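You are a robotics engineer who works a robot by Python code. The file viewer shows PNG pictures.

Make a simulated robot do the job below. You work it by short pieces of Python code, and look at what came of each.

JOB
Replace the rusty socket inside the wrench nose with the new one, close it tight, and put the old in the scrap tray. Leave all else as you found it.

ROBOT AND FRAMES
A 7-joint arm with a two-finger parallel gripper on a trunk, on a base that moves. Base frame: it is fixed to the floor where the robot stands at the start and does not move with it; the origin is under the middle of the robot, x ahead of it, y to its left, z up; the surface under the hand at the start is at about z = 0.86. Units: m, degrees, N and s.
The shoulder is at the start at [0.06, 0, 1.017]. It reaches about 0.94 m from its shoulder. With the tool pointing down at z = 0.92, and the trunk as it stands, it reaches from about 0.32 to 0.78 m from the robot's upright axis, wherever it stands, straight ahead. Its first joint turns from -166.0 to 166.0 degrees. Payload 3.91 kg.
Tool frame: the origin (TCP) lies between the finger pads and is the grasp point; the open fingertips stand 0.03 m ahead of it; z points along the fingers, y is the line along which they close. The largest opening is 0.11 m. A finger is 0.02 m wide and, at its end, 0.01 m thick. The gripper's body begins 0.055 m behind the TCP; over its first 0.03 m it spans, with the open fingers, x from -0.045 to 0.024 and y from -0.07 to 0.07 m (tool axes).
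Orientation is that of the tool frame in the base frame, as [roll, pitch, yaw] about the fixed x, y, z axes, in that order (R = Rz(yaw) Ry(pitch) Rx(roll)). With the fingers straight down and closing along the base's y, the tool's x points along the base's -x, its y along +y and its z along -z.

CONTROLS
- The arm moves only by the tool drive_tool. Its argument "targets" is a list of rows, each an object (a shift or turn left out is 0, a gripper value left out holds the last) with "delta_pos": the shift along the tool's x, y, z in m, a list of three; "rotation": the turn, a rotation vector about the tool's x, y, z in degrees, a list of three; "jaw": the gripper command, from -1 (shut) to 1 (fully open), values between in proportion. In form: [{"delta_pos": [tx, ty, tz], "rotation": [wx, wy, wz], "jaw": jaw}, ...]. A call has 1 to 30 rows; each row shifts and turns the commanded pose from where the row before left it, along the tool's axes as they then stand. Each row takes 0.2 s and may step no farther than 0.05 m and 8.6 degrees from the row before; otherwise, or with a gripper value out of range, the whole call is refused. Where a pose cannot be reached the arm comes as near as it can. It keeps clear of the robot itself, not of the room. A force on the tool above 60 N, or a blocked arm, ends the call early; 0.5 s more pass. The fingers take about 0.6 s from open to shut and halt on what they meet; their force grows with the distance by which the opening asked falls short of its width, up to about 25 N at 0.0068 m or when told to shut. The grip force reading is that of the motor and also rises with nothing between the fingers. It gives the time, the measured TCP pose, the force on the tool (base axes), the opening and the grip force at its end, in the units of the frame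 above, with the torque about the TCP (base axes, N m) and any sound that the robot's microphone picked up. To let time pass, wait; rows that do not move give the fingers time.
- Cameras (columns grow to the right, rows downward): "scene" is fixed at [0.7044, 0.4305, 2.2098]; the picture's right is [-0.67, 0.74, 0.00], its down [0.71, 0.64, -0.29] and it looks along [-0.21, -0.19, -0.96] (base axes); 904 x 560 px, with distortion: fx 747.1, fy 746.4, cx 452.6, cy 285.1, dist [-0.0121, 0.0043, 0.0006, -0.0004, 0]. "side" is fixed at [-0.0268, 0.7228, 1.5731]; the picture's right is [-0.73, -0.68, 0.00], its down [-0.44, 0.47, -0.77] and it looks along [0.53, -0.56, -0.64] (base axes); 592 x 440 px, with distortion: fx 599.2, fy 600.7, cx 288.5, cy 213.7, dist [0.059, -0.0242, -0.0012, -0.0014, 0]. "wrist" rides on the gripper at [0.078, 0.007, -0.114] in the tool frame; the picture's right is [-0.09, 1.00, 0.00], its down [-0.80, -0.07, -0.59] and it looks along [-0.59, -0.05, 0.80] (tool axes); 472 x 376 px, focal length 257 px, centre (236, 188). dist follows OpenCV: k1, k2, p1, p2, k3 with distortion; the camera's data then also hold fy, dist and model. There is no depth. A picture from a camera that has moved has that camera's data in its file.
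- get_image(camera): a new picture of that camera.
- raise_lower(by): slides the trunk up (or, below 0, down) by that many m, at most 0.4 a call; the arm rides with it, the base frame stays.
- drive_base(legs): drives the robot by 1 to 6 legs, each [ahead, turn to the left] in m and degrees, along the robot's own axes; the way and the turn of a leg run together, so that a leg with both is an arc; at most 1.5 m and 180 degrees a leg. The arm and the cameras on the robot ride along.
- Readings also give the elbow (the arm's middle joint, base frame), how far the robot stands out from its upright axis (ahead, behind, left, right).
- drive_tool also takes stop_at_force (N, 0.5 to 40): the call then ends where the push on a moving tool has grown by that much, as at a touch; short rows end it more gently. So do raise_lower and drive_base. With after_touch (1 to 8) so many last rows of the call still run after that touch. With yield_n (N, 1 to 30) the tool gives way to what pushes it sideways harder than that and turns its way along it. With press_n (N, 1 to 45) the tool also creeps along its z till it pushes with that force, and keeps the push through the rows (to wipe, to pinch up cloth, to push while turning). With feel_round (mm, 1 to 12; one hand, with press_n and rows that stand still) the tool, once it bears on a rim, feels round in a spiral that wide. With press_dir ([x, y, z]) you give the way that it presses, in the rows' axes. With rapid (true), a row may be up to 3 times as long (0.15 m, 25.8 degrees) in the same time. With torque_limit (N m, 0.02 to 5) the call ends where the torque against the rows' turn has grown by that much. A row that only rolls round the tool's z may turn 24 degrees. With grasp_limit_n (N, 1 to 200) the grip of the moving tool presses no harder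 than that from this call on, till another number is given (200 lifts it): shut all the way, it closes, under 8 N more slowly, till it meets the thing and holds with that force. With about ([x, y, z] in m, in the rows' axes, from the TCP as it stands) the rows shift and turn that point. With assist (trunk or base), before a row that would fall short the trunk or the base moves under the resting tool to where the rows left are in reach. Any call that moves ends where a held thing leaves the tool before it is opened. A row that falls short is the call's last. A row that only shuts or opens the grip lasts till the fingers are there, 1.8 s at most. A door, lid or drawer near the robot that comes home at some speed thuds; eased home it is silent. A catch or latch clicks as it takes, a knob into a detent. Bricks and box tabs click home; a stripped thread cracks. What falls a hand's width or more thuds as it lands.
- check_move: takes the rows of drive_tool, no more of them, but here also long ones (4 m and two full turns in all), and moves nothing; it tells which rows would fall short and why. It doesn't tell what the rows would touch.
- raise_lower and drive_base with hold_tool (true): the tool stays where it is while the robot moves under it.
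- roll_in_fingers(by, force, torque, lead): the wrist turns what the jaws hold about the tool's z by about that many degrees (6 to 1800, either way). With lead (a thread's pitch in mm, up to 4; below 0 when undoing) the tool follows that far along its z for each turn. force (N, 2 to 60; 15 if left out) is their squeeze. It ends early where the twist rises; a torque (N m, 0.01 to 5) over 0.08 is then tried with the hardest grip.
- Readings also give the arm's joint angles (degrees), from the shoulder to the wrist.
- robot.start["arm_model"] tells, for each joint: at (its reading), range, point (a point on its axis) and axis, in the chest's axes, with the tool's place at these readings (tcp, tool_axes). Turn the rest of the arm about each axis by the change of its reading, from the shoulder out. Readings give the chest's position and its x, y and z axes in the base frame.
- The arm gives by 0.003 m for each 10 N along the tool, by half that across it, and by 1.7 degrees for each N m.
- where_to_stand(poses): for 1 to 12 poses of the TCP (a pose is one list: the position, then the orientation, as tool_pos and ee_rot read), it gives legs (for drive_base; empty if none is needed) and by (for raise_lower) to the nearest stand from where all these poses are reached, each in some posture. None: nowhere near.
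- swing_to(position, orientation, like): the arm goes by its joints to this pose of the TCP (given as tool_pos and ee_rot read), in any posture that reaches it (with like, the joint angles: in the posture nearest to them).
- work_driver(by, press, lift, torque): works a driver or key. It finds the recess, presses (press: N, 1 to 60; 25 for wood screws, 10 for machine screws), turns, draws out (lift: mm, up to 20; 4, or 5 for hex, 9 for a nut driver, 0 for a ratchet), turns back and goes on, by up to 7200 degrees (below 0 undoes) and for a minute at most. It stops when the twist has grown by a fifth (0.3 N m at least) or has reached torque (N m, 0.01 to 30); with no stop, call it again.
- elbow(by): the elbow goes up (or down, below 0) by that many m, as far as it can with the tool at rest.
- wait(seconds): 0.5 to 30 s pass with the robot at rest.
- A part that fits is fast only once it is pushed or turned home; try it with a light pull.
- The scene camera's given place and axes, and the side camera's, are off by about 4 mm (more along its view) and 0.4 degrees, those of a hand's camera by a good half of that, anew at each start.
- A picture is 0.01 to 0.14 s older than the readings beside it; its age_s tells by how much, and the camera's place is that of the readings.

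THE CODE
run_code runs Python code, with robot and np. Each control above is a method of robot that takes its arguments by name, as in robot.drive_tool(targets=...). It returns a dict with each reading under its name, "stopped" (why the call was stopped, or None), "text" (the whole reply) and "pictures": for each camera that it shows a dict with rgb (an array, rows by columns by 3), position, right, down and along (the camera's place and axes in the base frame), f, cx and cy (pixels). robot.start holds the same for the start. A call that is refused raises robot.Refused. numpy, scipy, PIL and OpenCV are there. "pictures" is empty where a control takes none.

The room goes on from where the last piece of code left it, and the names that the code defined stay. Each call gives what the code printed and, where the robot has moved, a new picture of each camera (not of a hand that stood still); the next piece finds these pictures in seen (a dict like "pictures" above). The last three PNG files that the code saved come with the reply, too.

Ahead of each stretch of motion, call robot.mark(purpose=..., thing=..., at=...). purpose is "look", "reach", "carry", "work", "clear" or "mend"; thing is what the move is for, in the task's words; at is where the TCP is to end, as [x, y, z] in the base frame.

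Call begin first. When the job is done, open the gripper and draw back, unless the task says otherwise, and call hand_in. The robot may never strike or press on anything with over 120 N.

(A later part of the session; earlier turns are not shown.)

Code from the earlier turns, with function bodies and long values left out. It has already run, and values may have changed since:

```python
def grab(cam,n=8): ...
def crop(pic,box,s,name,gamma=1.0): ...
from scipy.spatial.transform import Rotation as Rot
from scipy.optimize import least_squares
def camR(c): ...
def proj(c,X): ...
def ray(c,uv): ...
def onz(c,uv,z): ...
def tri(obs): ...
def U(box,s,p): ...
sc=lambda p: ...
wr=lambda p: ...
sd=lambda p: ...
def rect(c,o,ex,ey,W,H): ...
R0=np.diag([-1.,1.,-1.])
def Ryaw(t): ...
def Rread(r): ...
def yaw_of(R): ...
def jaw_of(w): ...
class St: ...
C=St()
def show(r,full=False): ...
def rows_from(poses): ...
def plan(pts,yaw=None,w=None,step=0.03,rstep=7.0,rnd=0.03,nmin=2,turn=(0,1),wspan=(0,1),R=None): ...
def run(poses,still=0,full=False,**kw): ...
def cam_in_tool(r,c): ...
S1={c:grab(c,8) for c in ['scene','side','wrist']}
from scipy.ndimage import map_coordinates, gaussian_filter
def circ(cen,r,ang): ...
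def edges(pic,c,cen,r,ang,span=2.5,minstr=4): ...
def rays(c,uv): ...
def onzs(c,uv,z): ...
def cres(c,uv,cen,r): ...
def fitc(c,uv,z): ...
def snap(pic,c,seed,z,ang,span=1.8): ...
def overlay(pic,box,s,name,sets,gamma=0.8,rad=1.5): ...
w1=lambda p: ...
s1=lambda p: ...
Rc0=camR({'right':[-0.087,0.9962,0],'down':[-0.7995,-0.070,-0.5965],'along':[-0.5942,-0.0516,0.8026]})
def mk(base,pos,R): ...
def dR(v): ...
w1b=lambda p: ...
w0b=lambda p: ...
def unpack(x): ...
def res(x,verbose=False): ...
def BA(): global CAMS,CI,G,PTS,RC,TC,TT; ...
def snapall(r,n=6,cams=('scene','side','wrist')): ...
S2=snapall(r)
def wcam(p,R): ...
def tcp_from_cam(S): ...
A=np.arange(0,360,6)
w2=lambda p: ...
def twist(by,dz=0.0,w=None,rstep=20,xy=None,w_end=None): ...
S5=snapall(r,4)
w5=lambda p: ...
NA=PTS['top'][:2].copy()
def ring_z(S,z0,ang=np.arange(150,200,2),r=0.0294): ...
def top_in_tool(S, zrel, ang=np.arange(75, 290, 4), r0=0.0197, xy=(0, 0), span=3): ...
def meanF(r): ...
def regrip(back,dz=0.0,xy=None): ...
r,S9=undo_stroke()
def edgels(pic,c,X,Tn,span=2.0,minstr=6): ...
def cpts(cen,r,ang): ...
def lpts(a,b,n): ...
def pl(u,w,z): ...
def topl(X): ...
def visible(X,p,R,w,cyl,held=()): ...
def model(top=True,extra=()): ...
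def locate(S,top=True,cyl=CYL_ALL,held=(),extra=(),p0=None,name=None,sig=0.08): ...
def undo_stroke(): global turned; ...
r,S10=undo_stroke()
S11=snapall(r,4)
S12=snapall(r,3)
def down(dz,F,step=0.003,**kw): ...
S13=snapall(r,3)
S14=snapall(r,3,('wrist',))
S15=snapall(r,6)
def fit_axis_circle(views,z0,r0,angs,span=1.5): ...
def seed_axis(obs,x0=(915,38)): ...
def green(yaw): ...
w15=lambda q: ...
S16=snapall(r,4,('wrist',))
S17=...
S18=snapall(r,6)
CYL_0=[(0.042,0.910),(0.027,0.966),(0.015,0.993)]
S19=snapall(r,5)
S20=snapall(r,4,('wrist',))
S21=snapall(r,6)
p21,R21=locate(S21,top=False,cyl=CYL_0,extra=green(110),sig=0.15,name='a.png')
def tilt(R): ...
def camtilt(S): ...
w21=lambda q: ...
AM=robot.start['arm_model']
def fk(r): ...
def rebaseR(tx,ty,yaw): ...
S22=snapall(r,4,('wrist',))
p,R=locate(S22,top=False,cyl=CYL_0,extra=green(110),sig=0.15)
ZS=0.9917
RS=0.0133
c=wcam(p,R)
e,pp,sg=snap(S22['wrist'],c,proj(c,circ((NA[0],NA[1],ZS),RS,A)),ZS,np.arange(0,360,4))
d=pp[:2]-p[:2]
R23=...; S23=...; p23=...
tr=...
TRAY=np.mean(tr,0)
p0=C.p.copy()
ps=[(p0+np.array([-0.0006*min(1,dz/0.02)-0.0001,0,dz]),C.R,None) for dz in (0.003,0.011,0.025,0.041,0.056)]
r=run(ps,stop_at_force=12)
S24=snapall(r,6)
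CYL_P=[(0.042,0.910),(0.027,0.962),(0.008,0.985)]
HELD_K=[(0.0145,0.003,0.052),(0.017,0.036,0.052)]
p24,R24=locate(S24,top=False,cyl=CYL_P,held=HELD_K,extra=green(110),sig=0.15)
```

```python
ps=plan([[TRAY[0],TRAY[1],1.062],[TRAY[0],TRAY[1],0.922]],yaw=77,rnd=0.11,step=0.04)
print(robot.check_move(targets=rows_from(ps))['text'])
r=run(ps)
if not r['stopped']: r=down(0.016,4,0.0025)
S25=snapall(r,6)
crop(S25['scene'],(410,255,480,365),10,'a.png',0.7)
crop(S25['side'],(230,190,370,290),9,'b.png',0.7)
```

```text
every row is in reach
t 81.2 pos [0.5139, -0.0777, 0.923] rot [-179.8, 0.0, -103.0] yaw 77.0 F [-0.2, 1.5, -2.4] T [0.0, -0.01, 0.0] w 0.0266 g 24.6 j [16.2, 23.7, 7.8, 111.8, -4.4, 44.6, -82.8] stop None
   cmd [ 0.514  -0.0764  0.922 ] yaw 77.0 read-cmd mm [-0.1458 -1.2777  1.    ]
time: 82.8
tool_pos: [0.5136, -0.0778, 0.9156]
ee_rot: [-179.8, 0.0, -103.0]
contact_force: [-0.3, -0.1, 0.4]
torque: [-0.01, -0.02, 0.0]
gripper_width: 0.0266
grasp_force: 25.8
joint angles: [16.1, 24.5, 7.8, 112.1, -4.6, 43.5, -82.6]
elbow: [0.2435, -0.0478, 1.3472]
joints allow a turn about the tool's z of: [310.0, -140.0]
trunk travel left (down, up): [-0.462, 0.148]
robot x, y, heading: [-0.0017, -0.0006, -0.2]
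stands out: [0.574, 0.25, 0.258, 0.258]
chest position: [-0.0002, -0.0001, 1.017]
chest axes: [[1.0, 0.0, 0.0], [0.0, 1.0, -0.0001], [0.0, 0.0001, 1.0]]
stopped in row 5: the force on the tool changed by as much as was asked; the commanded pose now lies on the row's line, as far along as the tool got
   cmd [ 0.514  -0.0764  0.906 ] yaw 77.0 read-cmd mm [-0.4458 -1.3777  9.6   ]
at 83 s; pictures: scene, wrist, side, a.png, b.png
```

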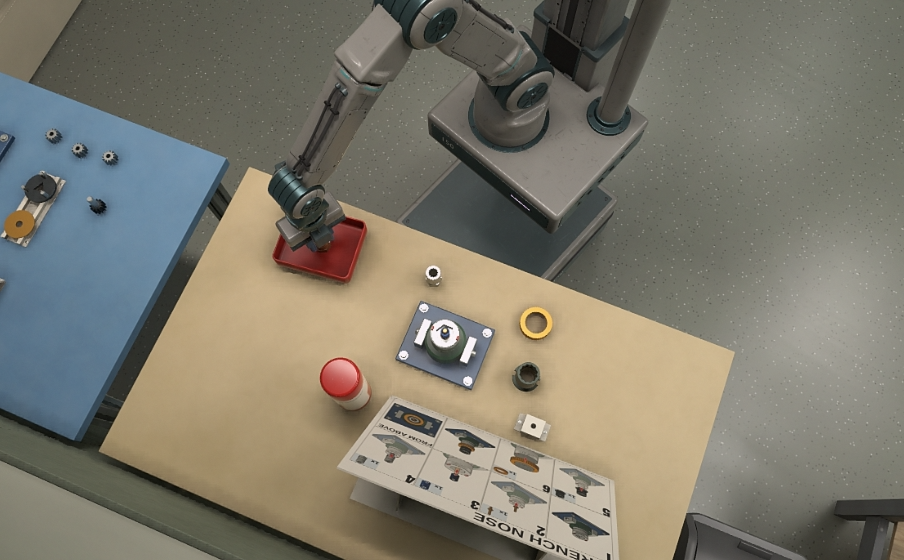

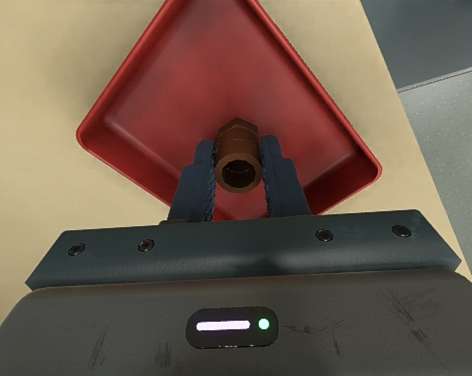

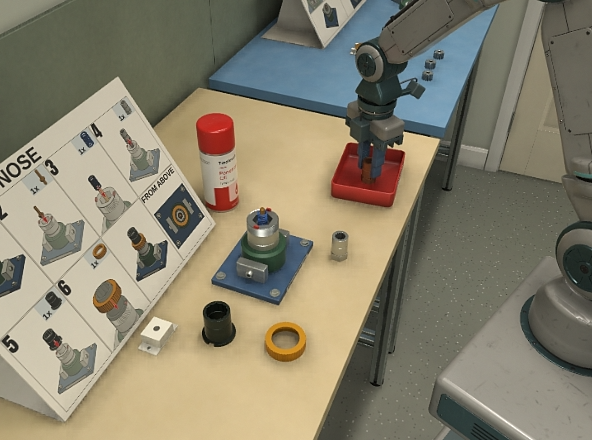

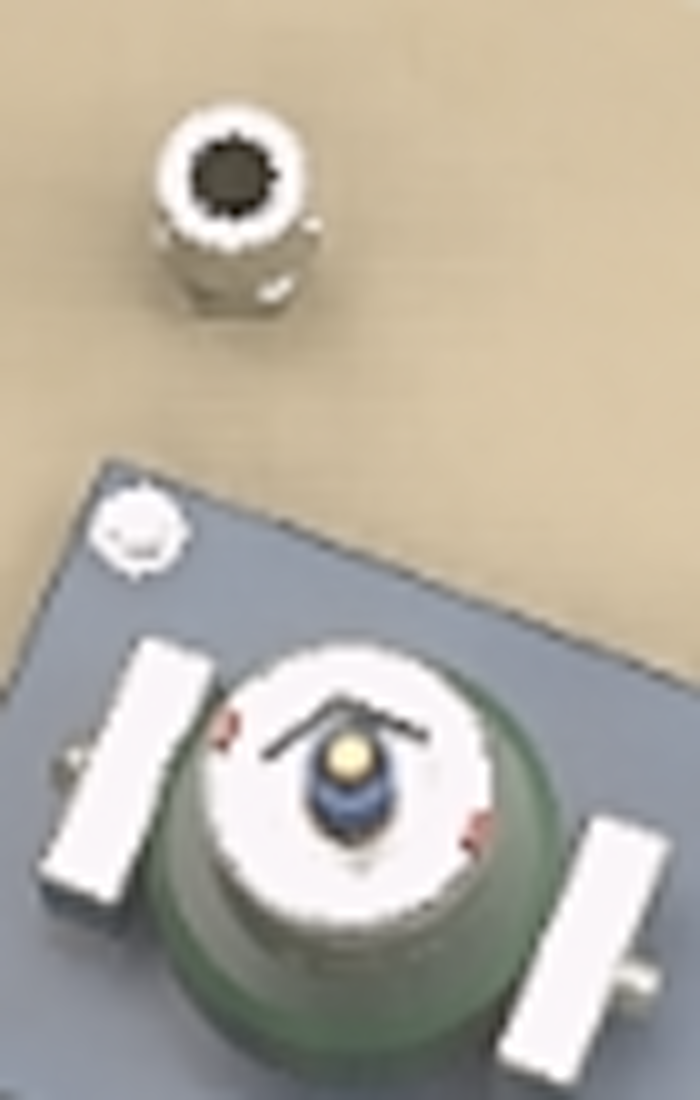

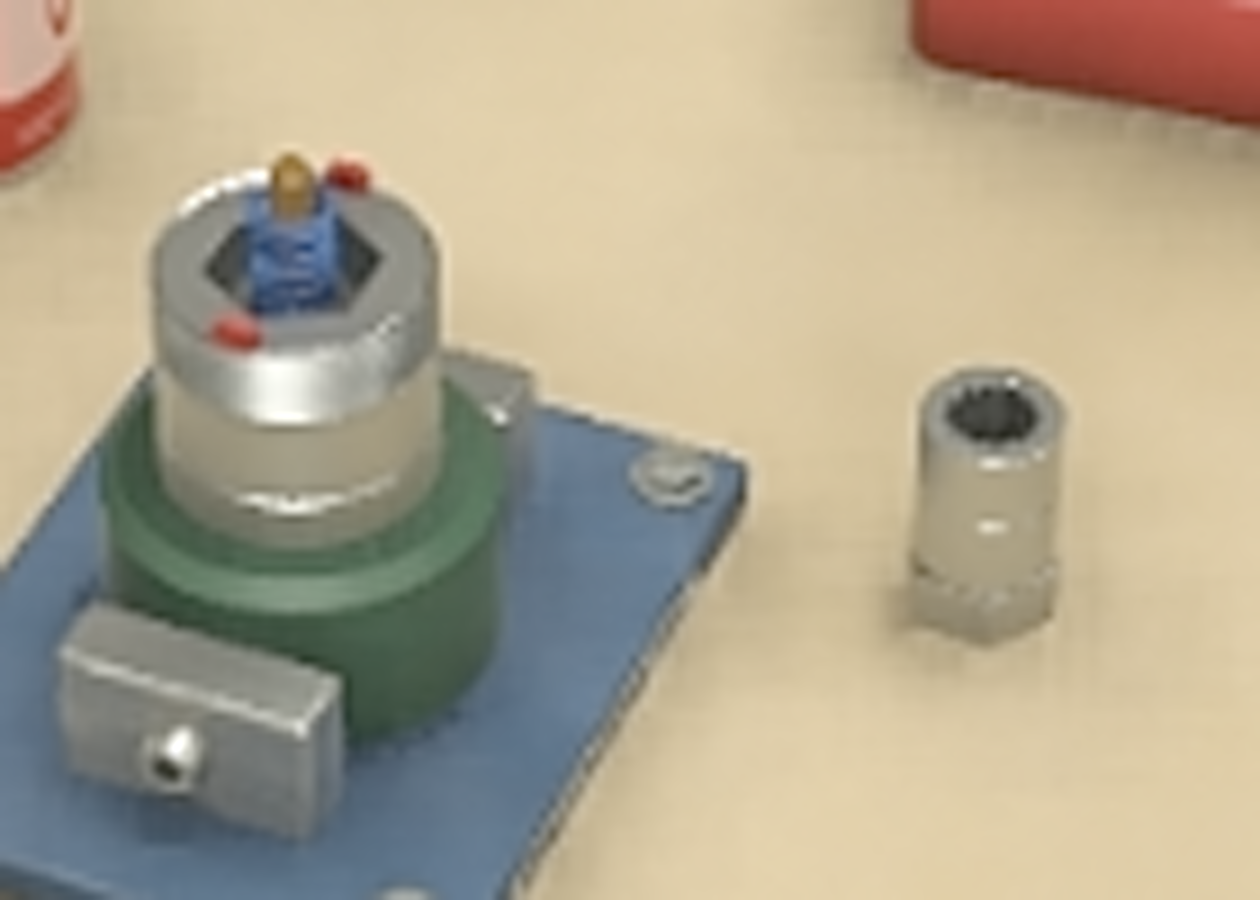

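```python
robot.mark(purpose='clear',thing='rusty socket',at=[TRAY[0],TRAY[1],0.955])
q=C.p.copy()
r=run([(q,C.R.copy(),0.044),(q+np.array([0,0,0.006]),C.R.copy(),None),(q+np.array([0,0,0.022]),C.R.copy(),None),(q+np.array([0,0,0.04]),C.R.copy(),None)])
NEW=PTS['new'][:2].copy()
robot.mark(purpose='reach',thing='new socket',at=[NEW[0],NEW[1],0.912])
r=run(plan([[TRAY[0],TRAY[1],0.98],[NEW[0],NEW[1],0.985],[NEW[0],NEW[1],0.947]],rnd=[0.022,0.03],step=0.038))
S26=snapall(r,6)
print(tilt(Rread(r)),camtilt(S26),tilt(fk(r)[1]))
p26,R26=locate(S26,top=False,cyl=CYL_P,sig=0.1,name='a.png')
crop(S26['wrist'],(200,85,280,175),12,'b.png',0.9)
```

```text
t 84.3 pos [0.5128, -0.0784, 0.9559] rot [-179.8, 0.0, -103.0] yaw 77.0 F [-0.3, 1.0, 1.0] T [0.02, 0.01, 0.01] w 0.0435 g 0.1 j [16.6, 20.7, 8.3, 110.1, -3.8, 49.3, -83.4] stop None
   cmd [ 0.514  -0.0764  0.9556] yaw 77.0 read-cmd mm [-1.2458 -1.9777  0.3   ]
t 86.7 pos [0.4201, 0.126, 0.9453] rot [-179.8, -0.1, -103.0] yaw 77.0 F [-0.1, 0.0, -0.4] T [0.01, -0.05, 0.02] w 0.0435 g 0.2 j [-3.3, 12.4, 17.6, 125.3, -5.5, 42.9, -52.4] stop None
   cmd [0.4208 0.1257 0.947 ] yaw 77.0 read-cmd mm [-0.7232  0.2646 -1.7   ]
[ 0.17 -0.14] [ 0.14 -0.16] [0.08 0.02]
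numpy/_core/_methods.py:222: RuntimeWarning: Degrees of freedom <= 0 for slice
  ret = _var(a, axis=axis, dtype=dtype, out=out, ddof=ddof,
numpy/_core/_methods.py:180: RuntimeWarning: invalid value encountered in divide
  arrmean = um.true_divide(arrmean, div, out=arrmean,
numpy/_core/_methods.py:214: RuntimeWarning: invalid value encountered in scalar divide
  ret = ret.dtype.type(ret / rcount)
  located [0.4201 0.126  0.9453] vs read [0. 0. 0. 0. 0. 0.] vs cmd [-0.72  0.26 -1.7 ] vs axis [ -79.42 -101.58] n 0 rms nan
at 87 s; pictures: scene, wrist, side, a.png, b.png
```

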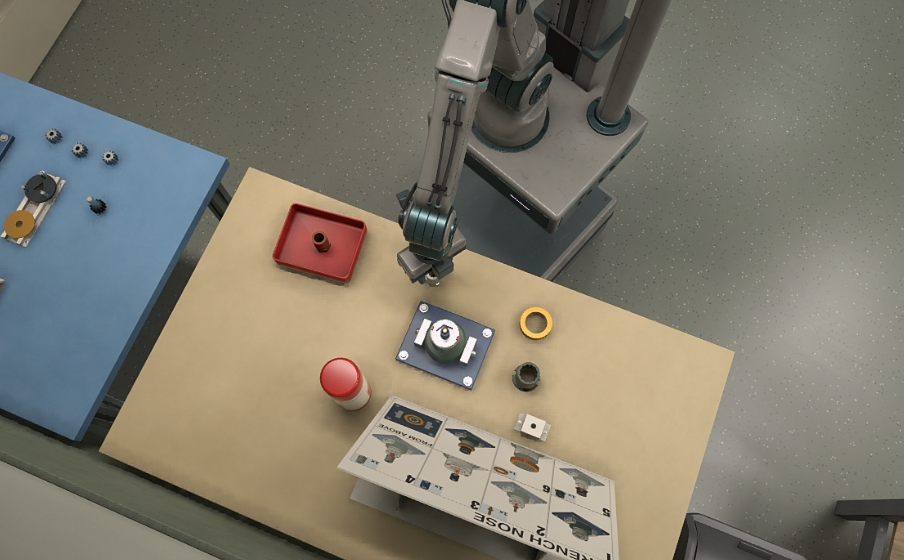

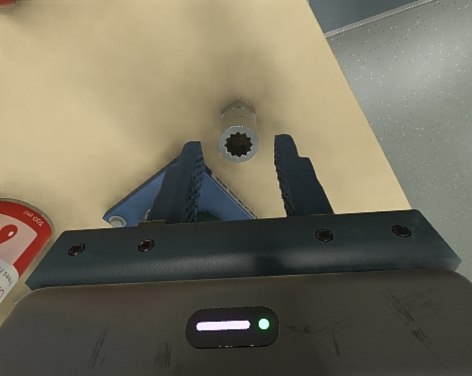

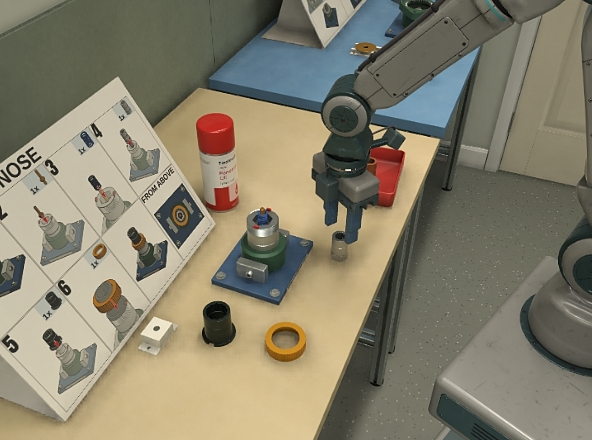

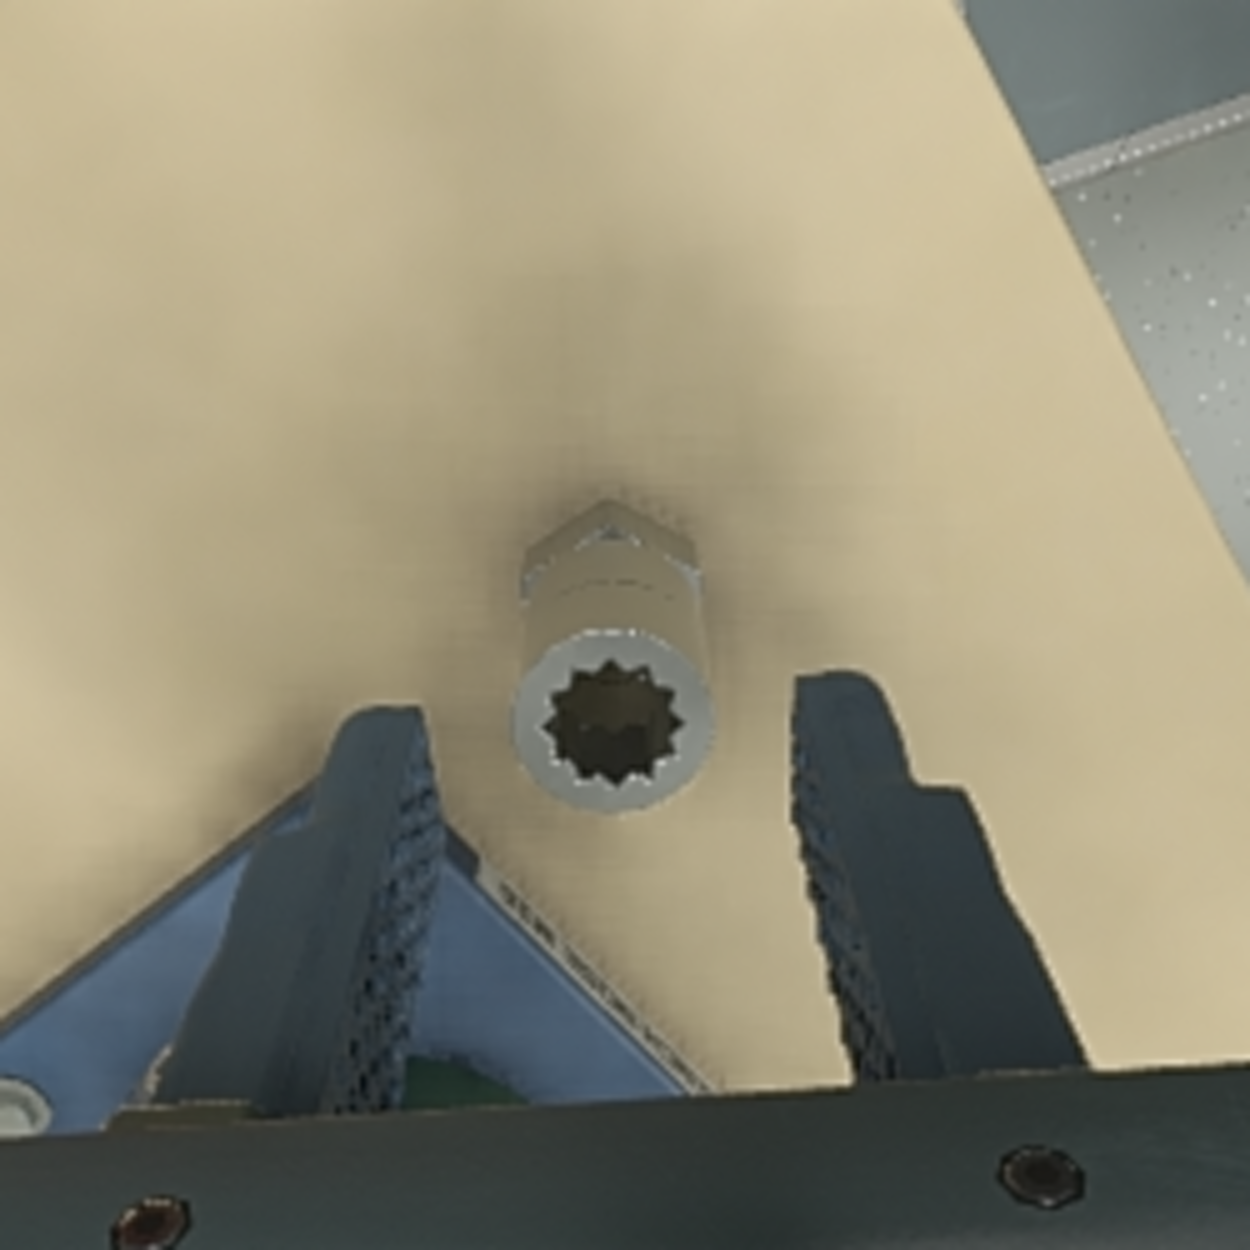

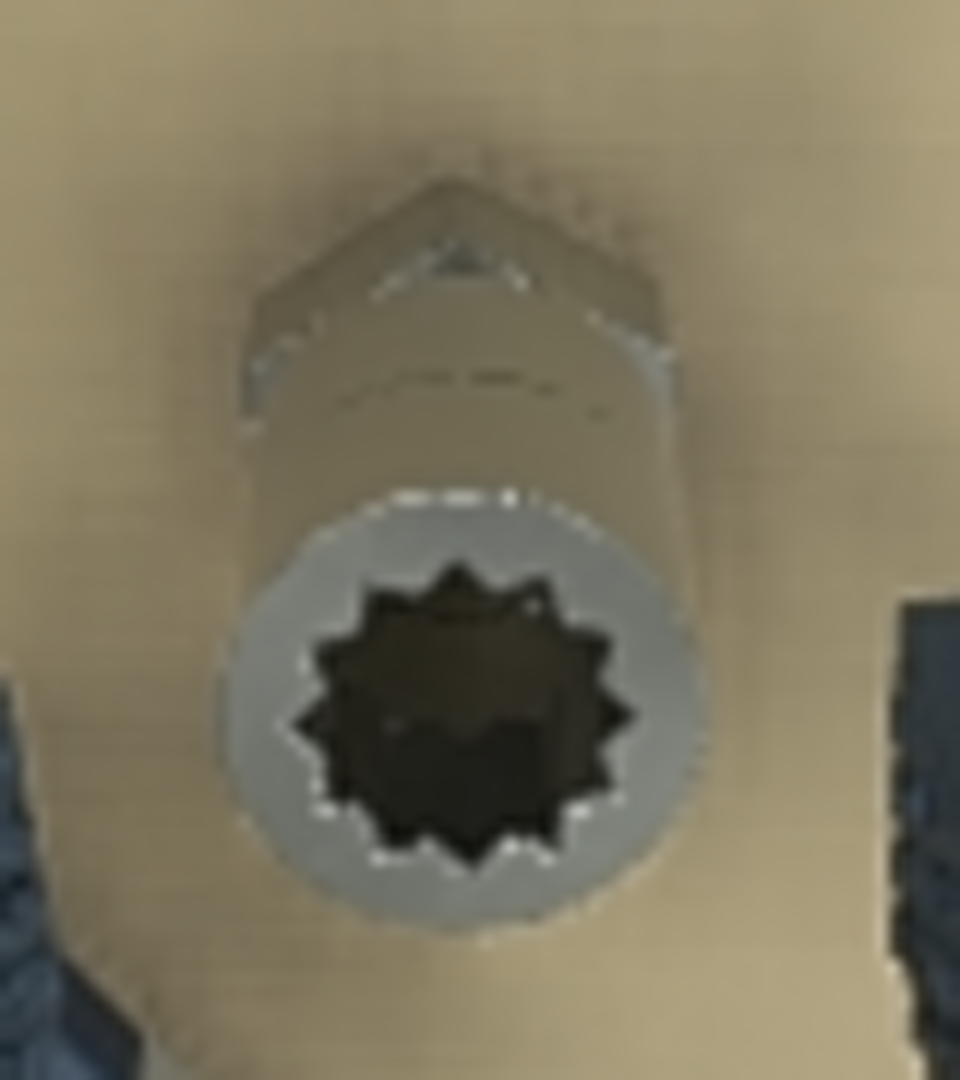

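```python
CT=wcam(np.zeros(3),R0)   # wrist camera in a frame at the TCP with yaw 0
def star(S,z,xy,r1=0.0068,r2=0.0095,thr=None):
    im=S['wrist']['f32'].mean(2); xy=np.array(xy,float)
    for it in range(3):
        g=np.mgrid[-0.0112:0.0112:225j,-0.0112:0.0112:225j].reshape(2,-1).T; g=g[np.linalg.norm(g,axis=1)<0.0112]
        uv=proj(CT,np.c_[g+xy,np.full(len(g),z)])-0.5
        v=map_coordinates(im,[uv[:,1],uv[:,0]],order=3); rr=np.linalg.norm(g,axis=1)
        hi=np.median(v[rr>0.0104]); lo=np.percentile(v[rr<0.006],80)
        m=np.clip((hi*0.9-v)/(hi*0.9-lo),0,1)
        xy=xy+(g*m[:,None]).sum(0)/m.sum()
    ph=np.angle((m*np.exp(12j*np.arctan2(g[:,1],g[:,0]))*(rr>0.006)).sum())/12
    return xy*1000,np.degrees(ph)
w26=lambda q:U((200,85),12,q)
for z in(-0.039,-0.040,-0.041):
    print(z,top_in_tool(S26,z,np.arange(0,360,4),0.0133,span=2)[:2],star(S26,z,(0,0)))
    X=np.array([onz(CT,w26(q),z-0.046) for q in[(455,176),(256,300),(658,285)]])*1000; print(X[:,:2].ravel(),np.degrees(np.arctan2(*(X[2]-X[1])[1::-1]))-90)
print('old socket in grip',top_in_tool(S23,ZS-p23[2],np.arange(0,360,4),0.0133,span=2)[:2])
w24=lambda q:U((180,70),8,q)
X=np.array([onz(CT,w24(q),ZS-p23[2]-0.046) for q in[(452,373),(309,478),(613,449)]])*1000; print(X[:,:2].ravel(),np.degrees(np.arctan2(*(X[2]-X[1])[1::-1]))-90)
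X=np.array([topl(onz(wcam(p24,R24),w24(q),0.960)) for q in[(447,213),(316,309),(598,281)]]); print(X)
```

```text
-0.039 (array([-0.1931,  0.3112, 13.2992]), np.float64(0.26736154198115586)) (array([-0.2814,  0.2419]), np.float64(-2.3938077752093716))
[-14.9992   1.1108  -8.1137 -12.4818  -6.8548  13.6744] -2.7555315883661535
-0.04 (array([ 0.3169,  0.2881, 13.3877]), np.float64(0.26515624286418343)) (array([0.2301, 0.2054]), np.float64(-2.393526623179784))
[-14.6809   1.0871  -7.7606 -12.5741  -6.4954  13.7142] -2.7555315883661677
-0.041 (array([ 0.8257,  0.2548, 13.4761]), np.float64(0.27649048255160047)) (array([0.7412, 0.1691]), np.float64(-2.3933590866105505))
[-14.3625   1.0634  -7.4075 -12.6665  -6.1359  13.7539] -2.755531588366182
old socket in grip (array([-0.3093,  0.0685, 13.2235]), np.float64(0.12765233896757064))
[-15.0909   0.0928  -6.9779 -12.7592  -7.371   12.9811] 0.8748400093843713
[[ -0.0975 -16.3354 960.    ]
 [ 13.936   -8.0191 960.    ]
 [-14.5255  -8.3283 960.    ]]
at 87 s; pictures: none, as the robot has not moved
```

```python
rebaseR(0.13,-0.12,77.0)
q=C.p+np.array([-0.0002,0.0,-0.0335])
r=run(plan([q],yaw=74.5,w=0.037,step=0.016))
S27=snapall(r,4,('wrist',))
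for z in(-0.005,-0.006,-0.007): print(z,top_in_tool(S27,z,np.arange(0,360,4),0.0133,span=2.5)[:2],star(S27,z,(0,0)))
d=star(S27,-0.006,(0,0))[0]/1000
def rotz(d,yaw): return Rot.from_euler('z',yaw,degrees=True).apply([d[0],d[1],0])
if np.linalg.norm(d)<0.002:
    q=C.p+rotz(d,74.5)
    r=run([(q,C.R,0.031),(q,C.R,0.0)],still=2)
    S28=snapall(r,6)
    for z in(-0.005,-0.006,-0.007): print(z,top_in_tool(S28,z,np.arange(0,360,4),0.0133,span=2.5)[:2],star(S28,z,(0,0)))
    crop(S28['wrist'],(180,70,300,210),8,'b.png',0.7)
```

```text
t 87.7 pos [0.4206, 0.1261, 0.9106] rot [-179.9, 0.1, -105.6] yaw 74.4 F [0.4, 0.0, 0.2] T [0.0, 0.0, 0.02] w 0.0369 g 0.2 j [-4.7, 16.3, 16.3, 127.0, -7.5, 37.4, -47.9] stop None
   cmd [0.4206 0.1257 0.9135] yaw 74.5 read-cmd mm [-0.0232  0.3646 -2.9   ]
-0.005 (array([-0.509 ,  0.1615, 13.2463]), np.float64(0.24631534745223763)) (array([-0.6804,  0.2284]), np.float64(0.3968688881308614))
-0.006 (array([ 0.1236,  0.1386, 13.3736]), np.float64(0.24677167498093117)) (array([-0.0233,  0.1795]), np.float64(0.3966752859014116))
-0.007 (array([ 0.7978,  0.0759, 13.4841]), np.float64(0.2541525415454336)) (array([0.6338, 0.1308]), np.float64(0.39624463446523606))
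t 89.1 pos [0.4212, 0.1261, 0.9119] rot [-179.9, 0.1, -105.6] yaw 74.4 F [-0.8, -0.1, 0.1] T [-0.01, -0.02, 0.03] w 0.0269 g 25.1 j [-4.7, 16.2, 16.4, 127.0, -7.5, 37.6, -47.9] stop None
   mean force: [-0.02, -0.68, 0.13]
   cmd [0.4204 0.1258 0.9135] yaw 74.5 read-cmd mm [ 0.756   0.3391 -1.6   ]
-0.005 (array([-1.2378,  0.1827, 13.1094]), np.float64(0.18883201951872672)) (array([-1.6332,  0.6107]), np.float64(0.4455560179464485))
-0.006 (array([-0.592 ,  0.1315, 13.2229]), np.float64(0.19198491664787273)) (array([-0.982 ,  0.5535]), np.float64(0.4407089305319807))
-0.007 (array([ 0.0659,  0.0849, 13.3314]), np.float64(0.1940008161537906)) (array([-0.3304,  0.4953]), np.float64(0.43517871473559244))
at 89 s; pictures: scene, wrist, side, b.png
```

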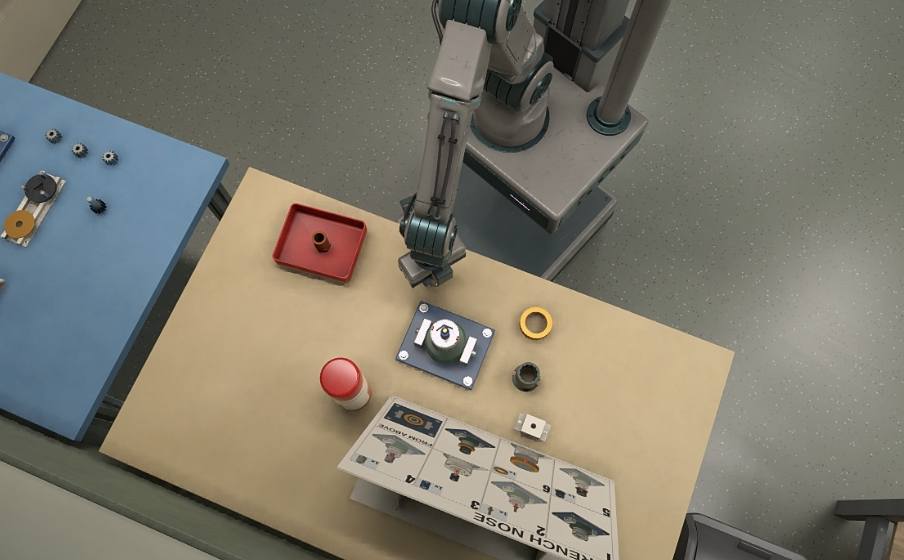

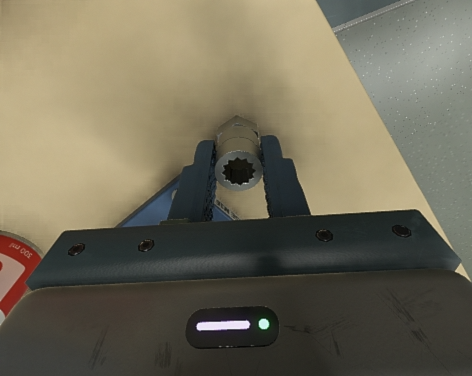

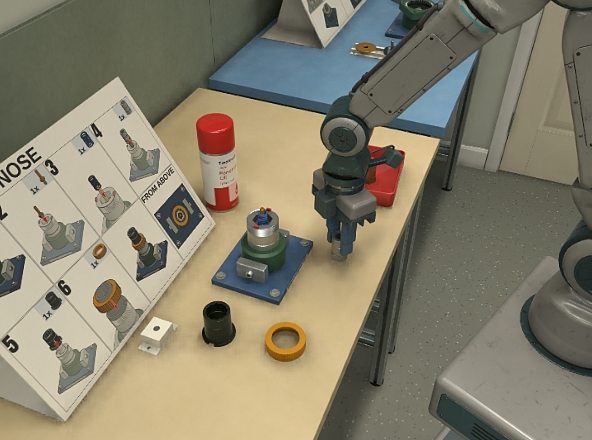

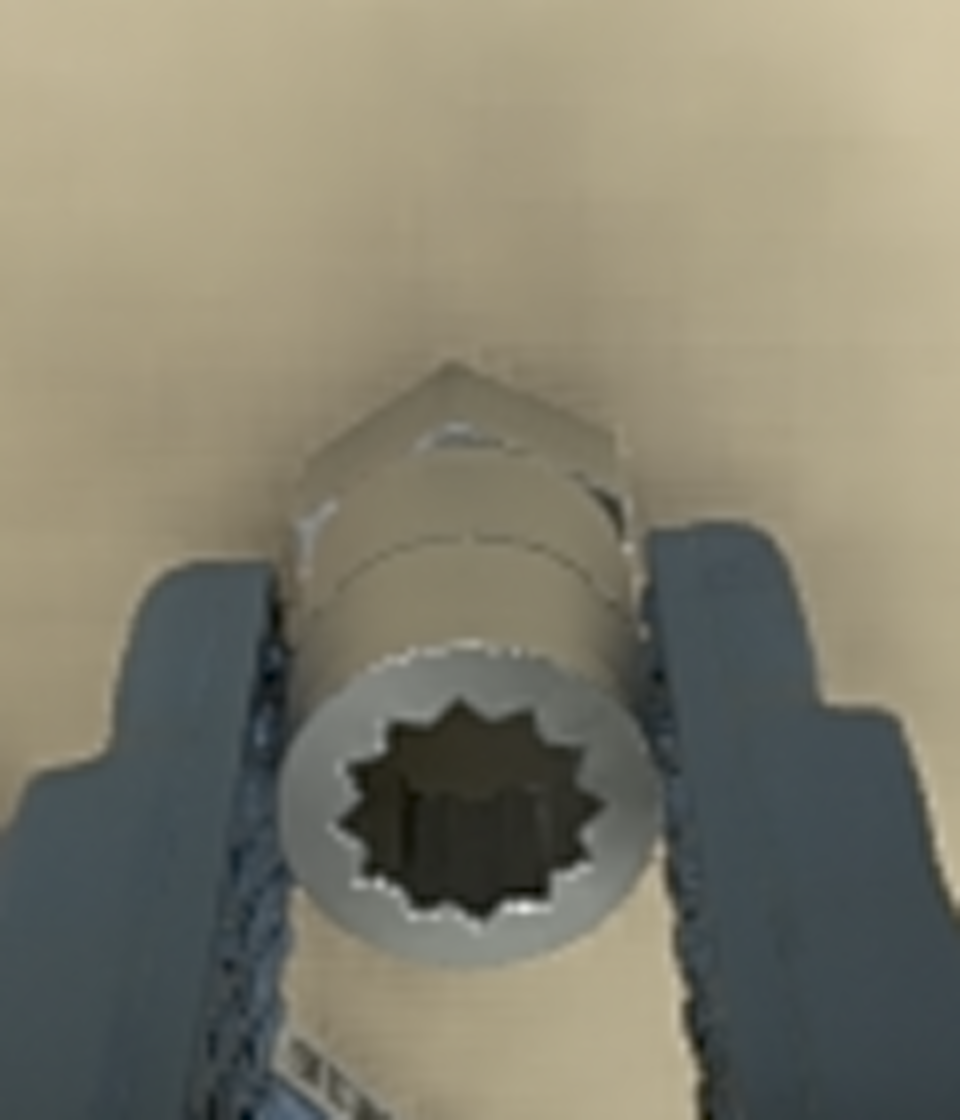

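```python
robot.mark(purpose='carry',thing='new socket (into the hex pocket of the nose)',at=[NA[0],NA[1],0.998])
C.p=np.array([0.4208,0.1262,0.9122])
ps=plan([[C.p[0],C.p[1],1.075],[NA[0],NA[1],1.075],[NA[0],NA[1],1.043]],yaw=109.9,rnd=[0.075,0.025],turn=(0.08,0.92),step=0.032)
r=run(ps)
S29=snapall(r,6)
def hexfit(S,p,R,z=0.960,rc=0.0164,frac=(0.1,0.9),sides=(210,270)):
    c=wcam(p,R); x=np.zeros(2)
    L=[]
    for a in sides:
        a0,a1=np.radians(a),np.radians(a+60)
        P0,P1=pl(rc*np.cos(a0),rc*np.sin(a0),z),pl(rc*np.cos(a1),rc*np.sin(a1),z)
        if a==210: P0,P1=P1,P0
        L.append(lpts(P0+(P1-P0)*frac[0],P0+(P1-P0)*frac[1],14))
    X=np.concatenate([l[0] for l in L]);Tn=np.concatenate([l[1] for l in L])
    for span in(1.8,1.0):
        e,n,ok=edgels(S['wrist'],c,X+np.r_[x,0]/1000,Tn,span)
        s=least_squares(lambda x:((proj(c,X[ok]+np.r_[x,0]/1000)-e[ok])*n[ok]).sum(1),x,loss='soft_l1',f_scale=0.2); x=s.x
    return x,ok.sum(),np.std(s.fun)
def lugfit(S,p,R):
    c=wcam(p,R); uv=proj(c,pl(0,-0.0225,0.9615))[0]; u0,v0=int(uv[0]),int(uv[1])
    a=S['wrist']['f32'][v0-9:v0+9,u0-12:u0+12]; m=np.clip((a[...,0]-a[...,1]-15)/40,0,1)
    g=np.mgrid[v0-9:v0+9,u0-12:u0+12]+0.5
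    return topl(onz(c,((g[1]*m).sum()/m.sum(),(g[0]*m).sum()/m.sum()),0.9615))[:2]
HELD_K=[(0.0145,0.005,0.054),(0.017,0.038,0.054)]
p29,R29=locate(S29,top=False,cyl=CYL_P,held=HELD_K,extra=green(110),sig=0.15)
print('tilt',tilt(R29),tilt(Rread(r)),camtilt(S29),tilt(fk(r)[1]),'yaw',yaw_of(R29),'| ref',tilt(R23),yaw_of(R23))
print('hex',hexfit(S29,p29,R29),'ref',hexfit(S24,p24,R24),hexfit(S21,p21,R21),hexfit(S23,p23,R23))
print('lug',lugfit(S29,p29,R29),'ref',lugfit(S24,p24,R24),lugfit(S21,p21,R21),lugfit(S23,p23,R23))
print('in grip',top_in_tool(S29,-0.0062,np.arange(0,360,4),0.0133,span=2.5)[:2],star(S29,-0.0062,(0,0)))
crop(S29['wrist'],(180,70,300,210),8,'a.png',0.7)
crop(S29['side'],(220,140,310,270),9,'b.png',0.7)
```

```text
t 92.0 pos [0.5006, 0.2261, 1.0435] rot [-179.7, 0.0, -70.2] yaw 109.8 F [0.3, 0.2, -2.1] T [0.0, 0.02, 0.01] w 0.0269 g 25.0 j [-8.4, 20.6, 24.2, 96.0, -9.3, 65.0, -74.6] stop None
   cmd [0.4995 0.2276 1.043 ] yaw 109.9 read-cmd mm [ 1.0765 -1.4822  0.5   ]
  located [0.5001 0.2271 1.0426] vs read [-0.5   0.95 -0.87 -0.38 -0.03 -0.11] vs cmd [ 0.58 -0.53 -0.37] vs axis [ 0.58 -0.53] n 180 rms 0.18
tilt [ 0.31 -0.27] [0.28 0.1 ] [ 0.42 -0.07] [0.37 0.07] yaw 109.692566446738 | ref [ 0.28 -0.4 ] 109.98830136100405
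hex (array([0.0155, 0.0069]), np.int64(28), np.float64(0.16358656300524602)) ref (array([ 0.0551, -0.0142]), np.int64(28), np.float64(0.15832043252920475)) (array([-0.0734, -0.0057]), np.int64(28), np.float64(0.1356764252454976)) (array([-0.1044, -0.0712]), np.int64(28), np.float64(0.1334839643793973))
lug [ -0.1908 -22.8429] ref [ -0.2005 -22.8104] [  0.3222 -22.829 ] [ -0.2769 -22.8708]
in grip (array([-0.5125,  0.1965, 13.3032]), np.float64(0.15283525405892828)) (array([-0.5938,  0.1703]), np.float64(0.16724399526300862))
at 92 s; pictures: scene, wrist, side, a.png, b.png
```

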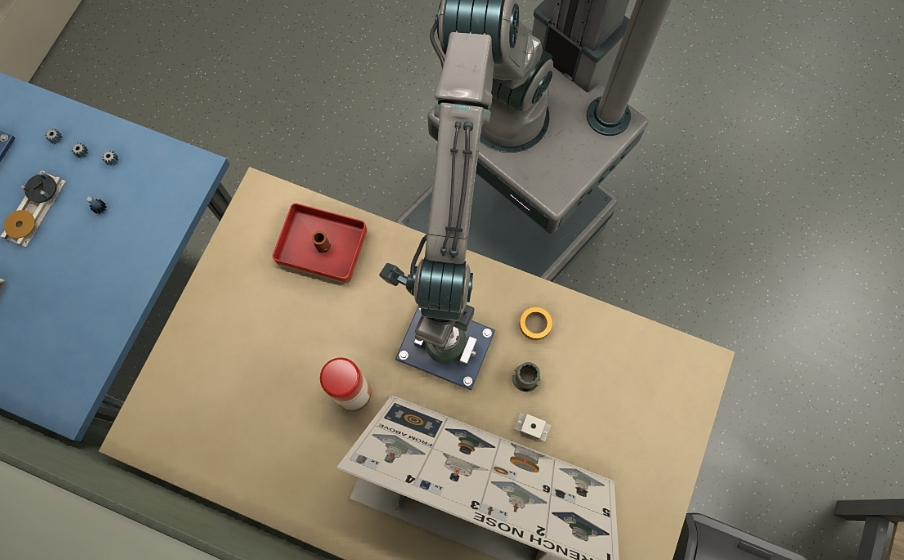

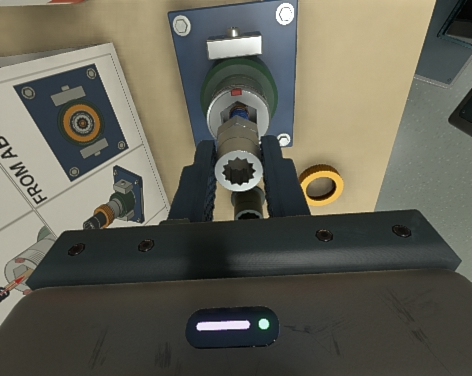

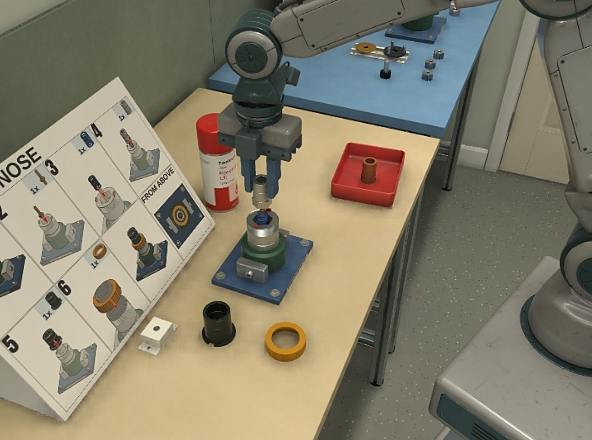

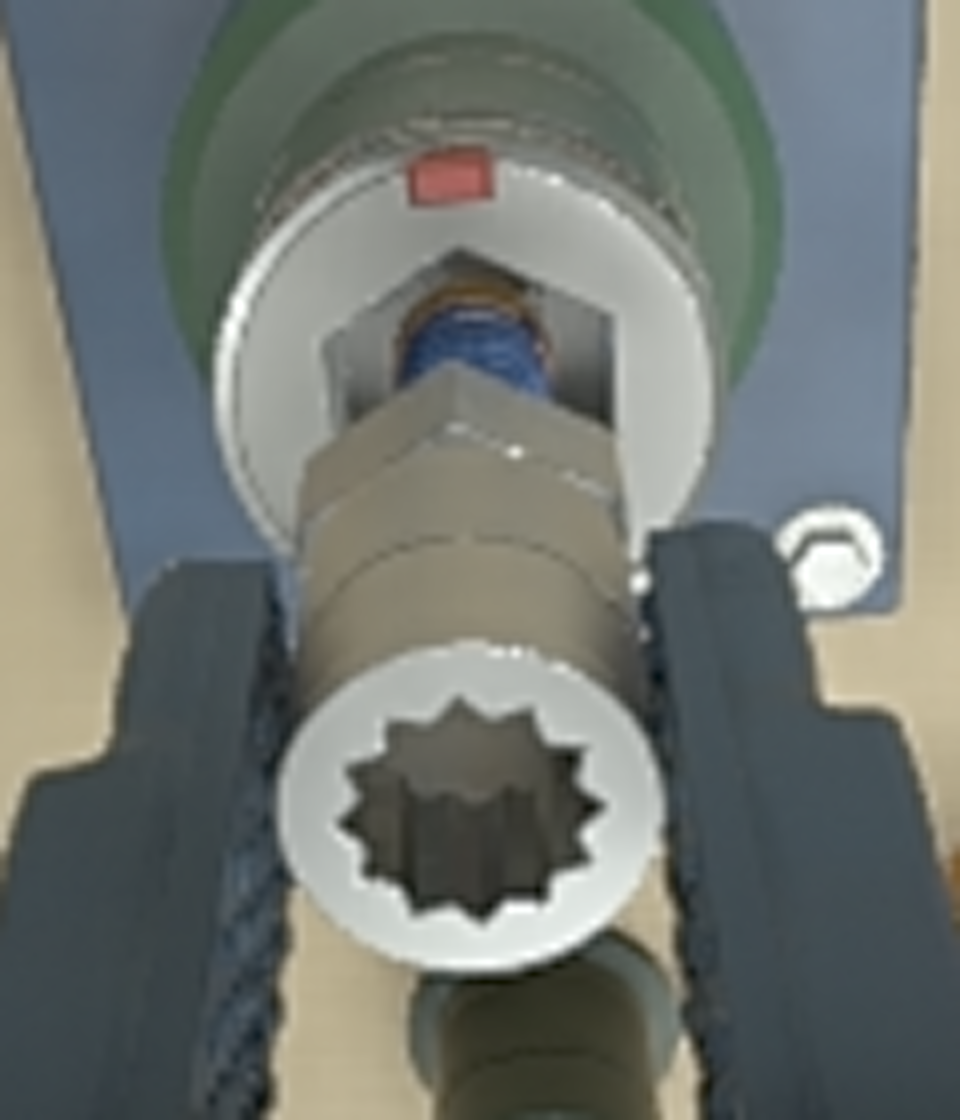

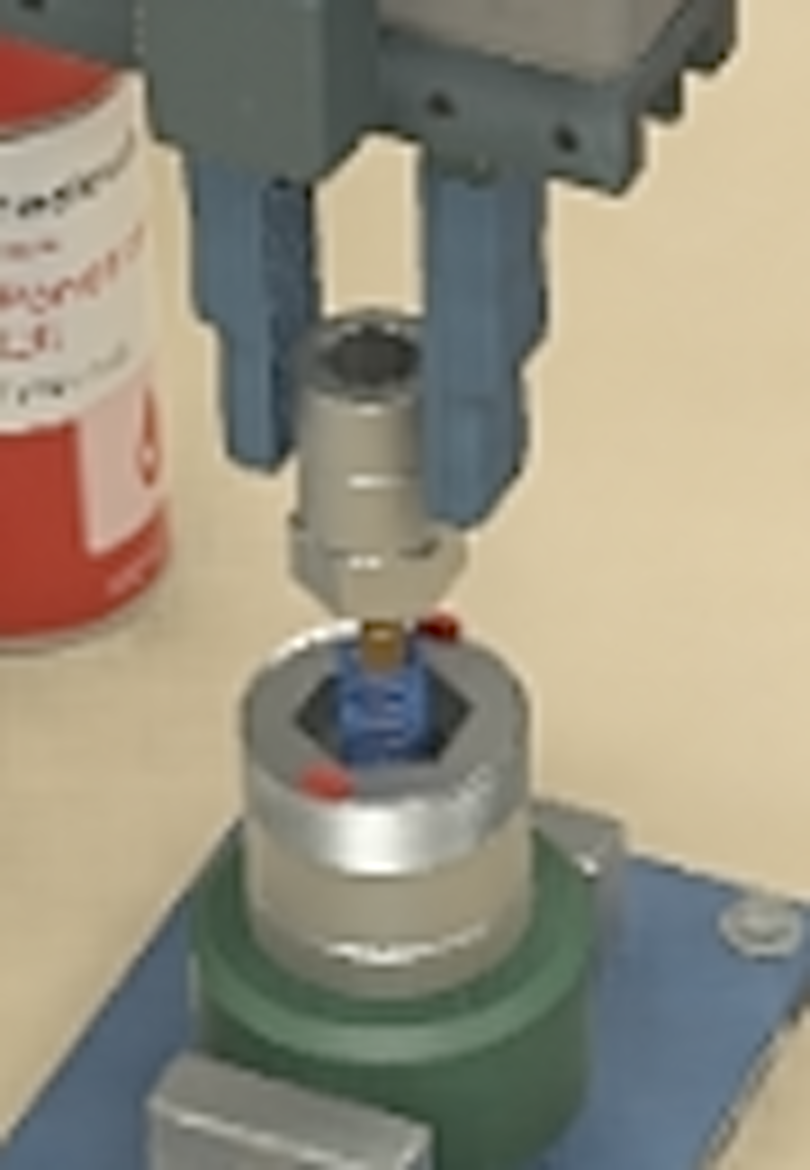

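```python
X=np.array([onz(CT,w24(q),-0.0522) for q in[(453,361),(309,463),(613,433)]])*1000
rc=np.linalg.norm(X[2]-X[1])/np.sqrt(3); bot=np.array([(X[0,0]+rc+X[1,0]+X[2,0]+rc)/3,X[:,1].mean()]); print(X[:,:2].ravel(),rc,bot)
BOT=np.array([-(bot[0]-0.5)/2,(bot[1]+0.2)/2,52.2])/1000   # socket foot in tool axes
def foot_err(p,R,B=None,tgt=(0.1,-0.2)):
    f=p+R@(BOT if B is None else B); return (f[:2]-NA)*1000-np.array(tgt),f[2]
print(foot_err(p29,R29))
Rn=dR([0.05,0.28,0.35])@R29; print(tilt(Rn),yaw_of(Rn),foot_err(p29,Rn))
e,zf=foot_err(p29,Rn)
q=C.p-np.r_[e/1000,0]; Rt=dR([0.05,0.28,0.35])@C.R
r=run([(q-np.array([0,0,dz]),Rt,None) for dz in(0.003,0.009,0.016,0.022,zf-0.9635)],stop_at_force=4)
S30=snapall(r,6)
p30,R30=locate(S30,top=False,cyl=CYL_P,held=HELD_K,extra=green(110),sig=0.15)
print(tilt(R30),yaw_of(R30),foot_err(p30,R30),lugfit(S30,p30,R30))
crop(S30['wrist'],(180,70,300,210),8,'a.png',0.7)
crop(S30['side'],(220,140,310,270),9,'b.png',0.7)
```

```text
[-15.4059   0.1997  -7.5433 -12.7917  -8.015   13.117 ] 14.96086053518054 [-0.3475  0.175 ]
(array([ 0.7323, -1.0392]), np.float64(0.9904349016133694))
[ 0.04 -0.22] 110.0438261757895 (array([ 0.4814, -0.9929]), np.float64(0.9904336821956365))
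t 93.6 pos [0.4988, 0.2271, 1.0172] rot [179.8, 0.1, -70.1] yaw 109.9 F [0.0, 0.3, -1.4] T [-0.05, 0.05, 0.01] w 0.0269 g 24.9 j [-8.7, 22.2, 24.0, 98.4, -9.9, 61.6, -74.2] stop None
   cmd [0.499  0.2286 1.0161] yaw 110.2 read-cmd mm [-0.2421 -1.4751  1.1337]
  located [0.499  0.2275 1.0158] vs read [ 0.21  0.38 -1.38 -0.28 -0.13  0.04] vs cmd [-0.03 -1.1  -0.24] vs axis [-0.52 -0.1 ] n 175 rms 0.18
[-0.09 -0.26] 109.94063482732285 (array([-0.7296, -0.5981]), np.float64(0.9636247747767889)) [  0.0298 -23.0432]
at 94 s; pictures: scene, wrist, side, a.png, b.png
```

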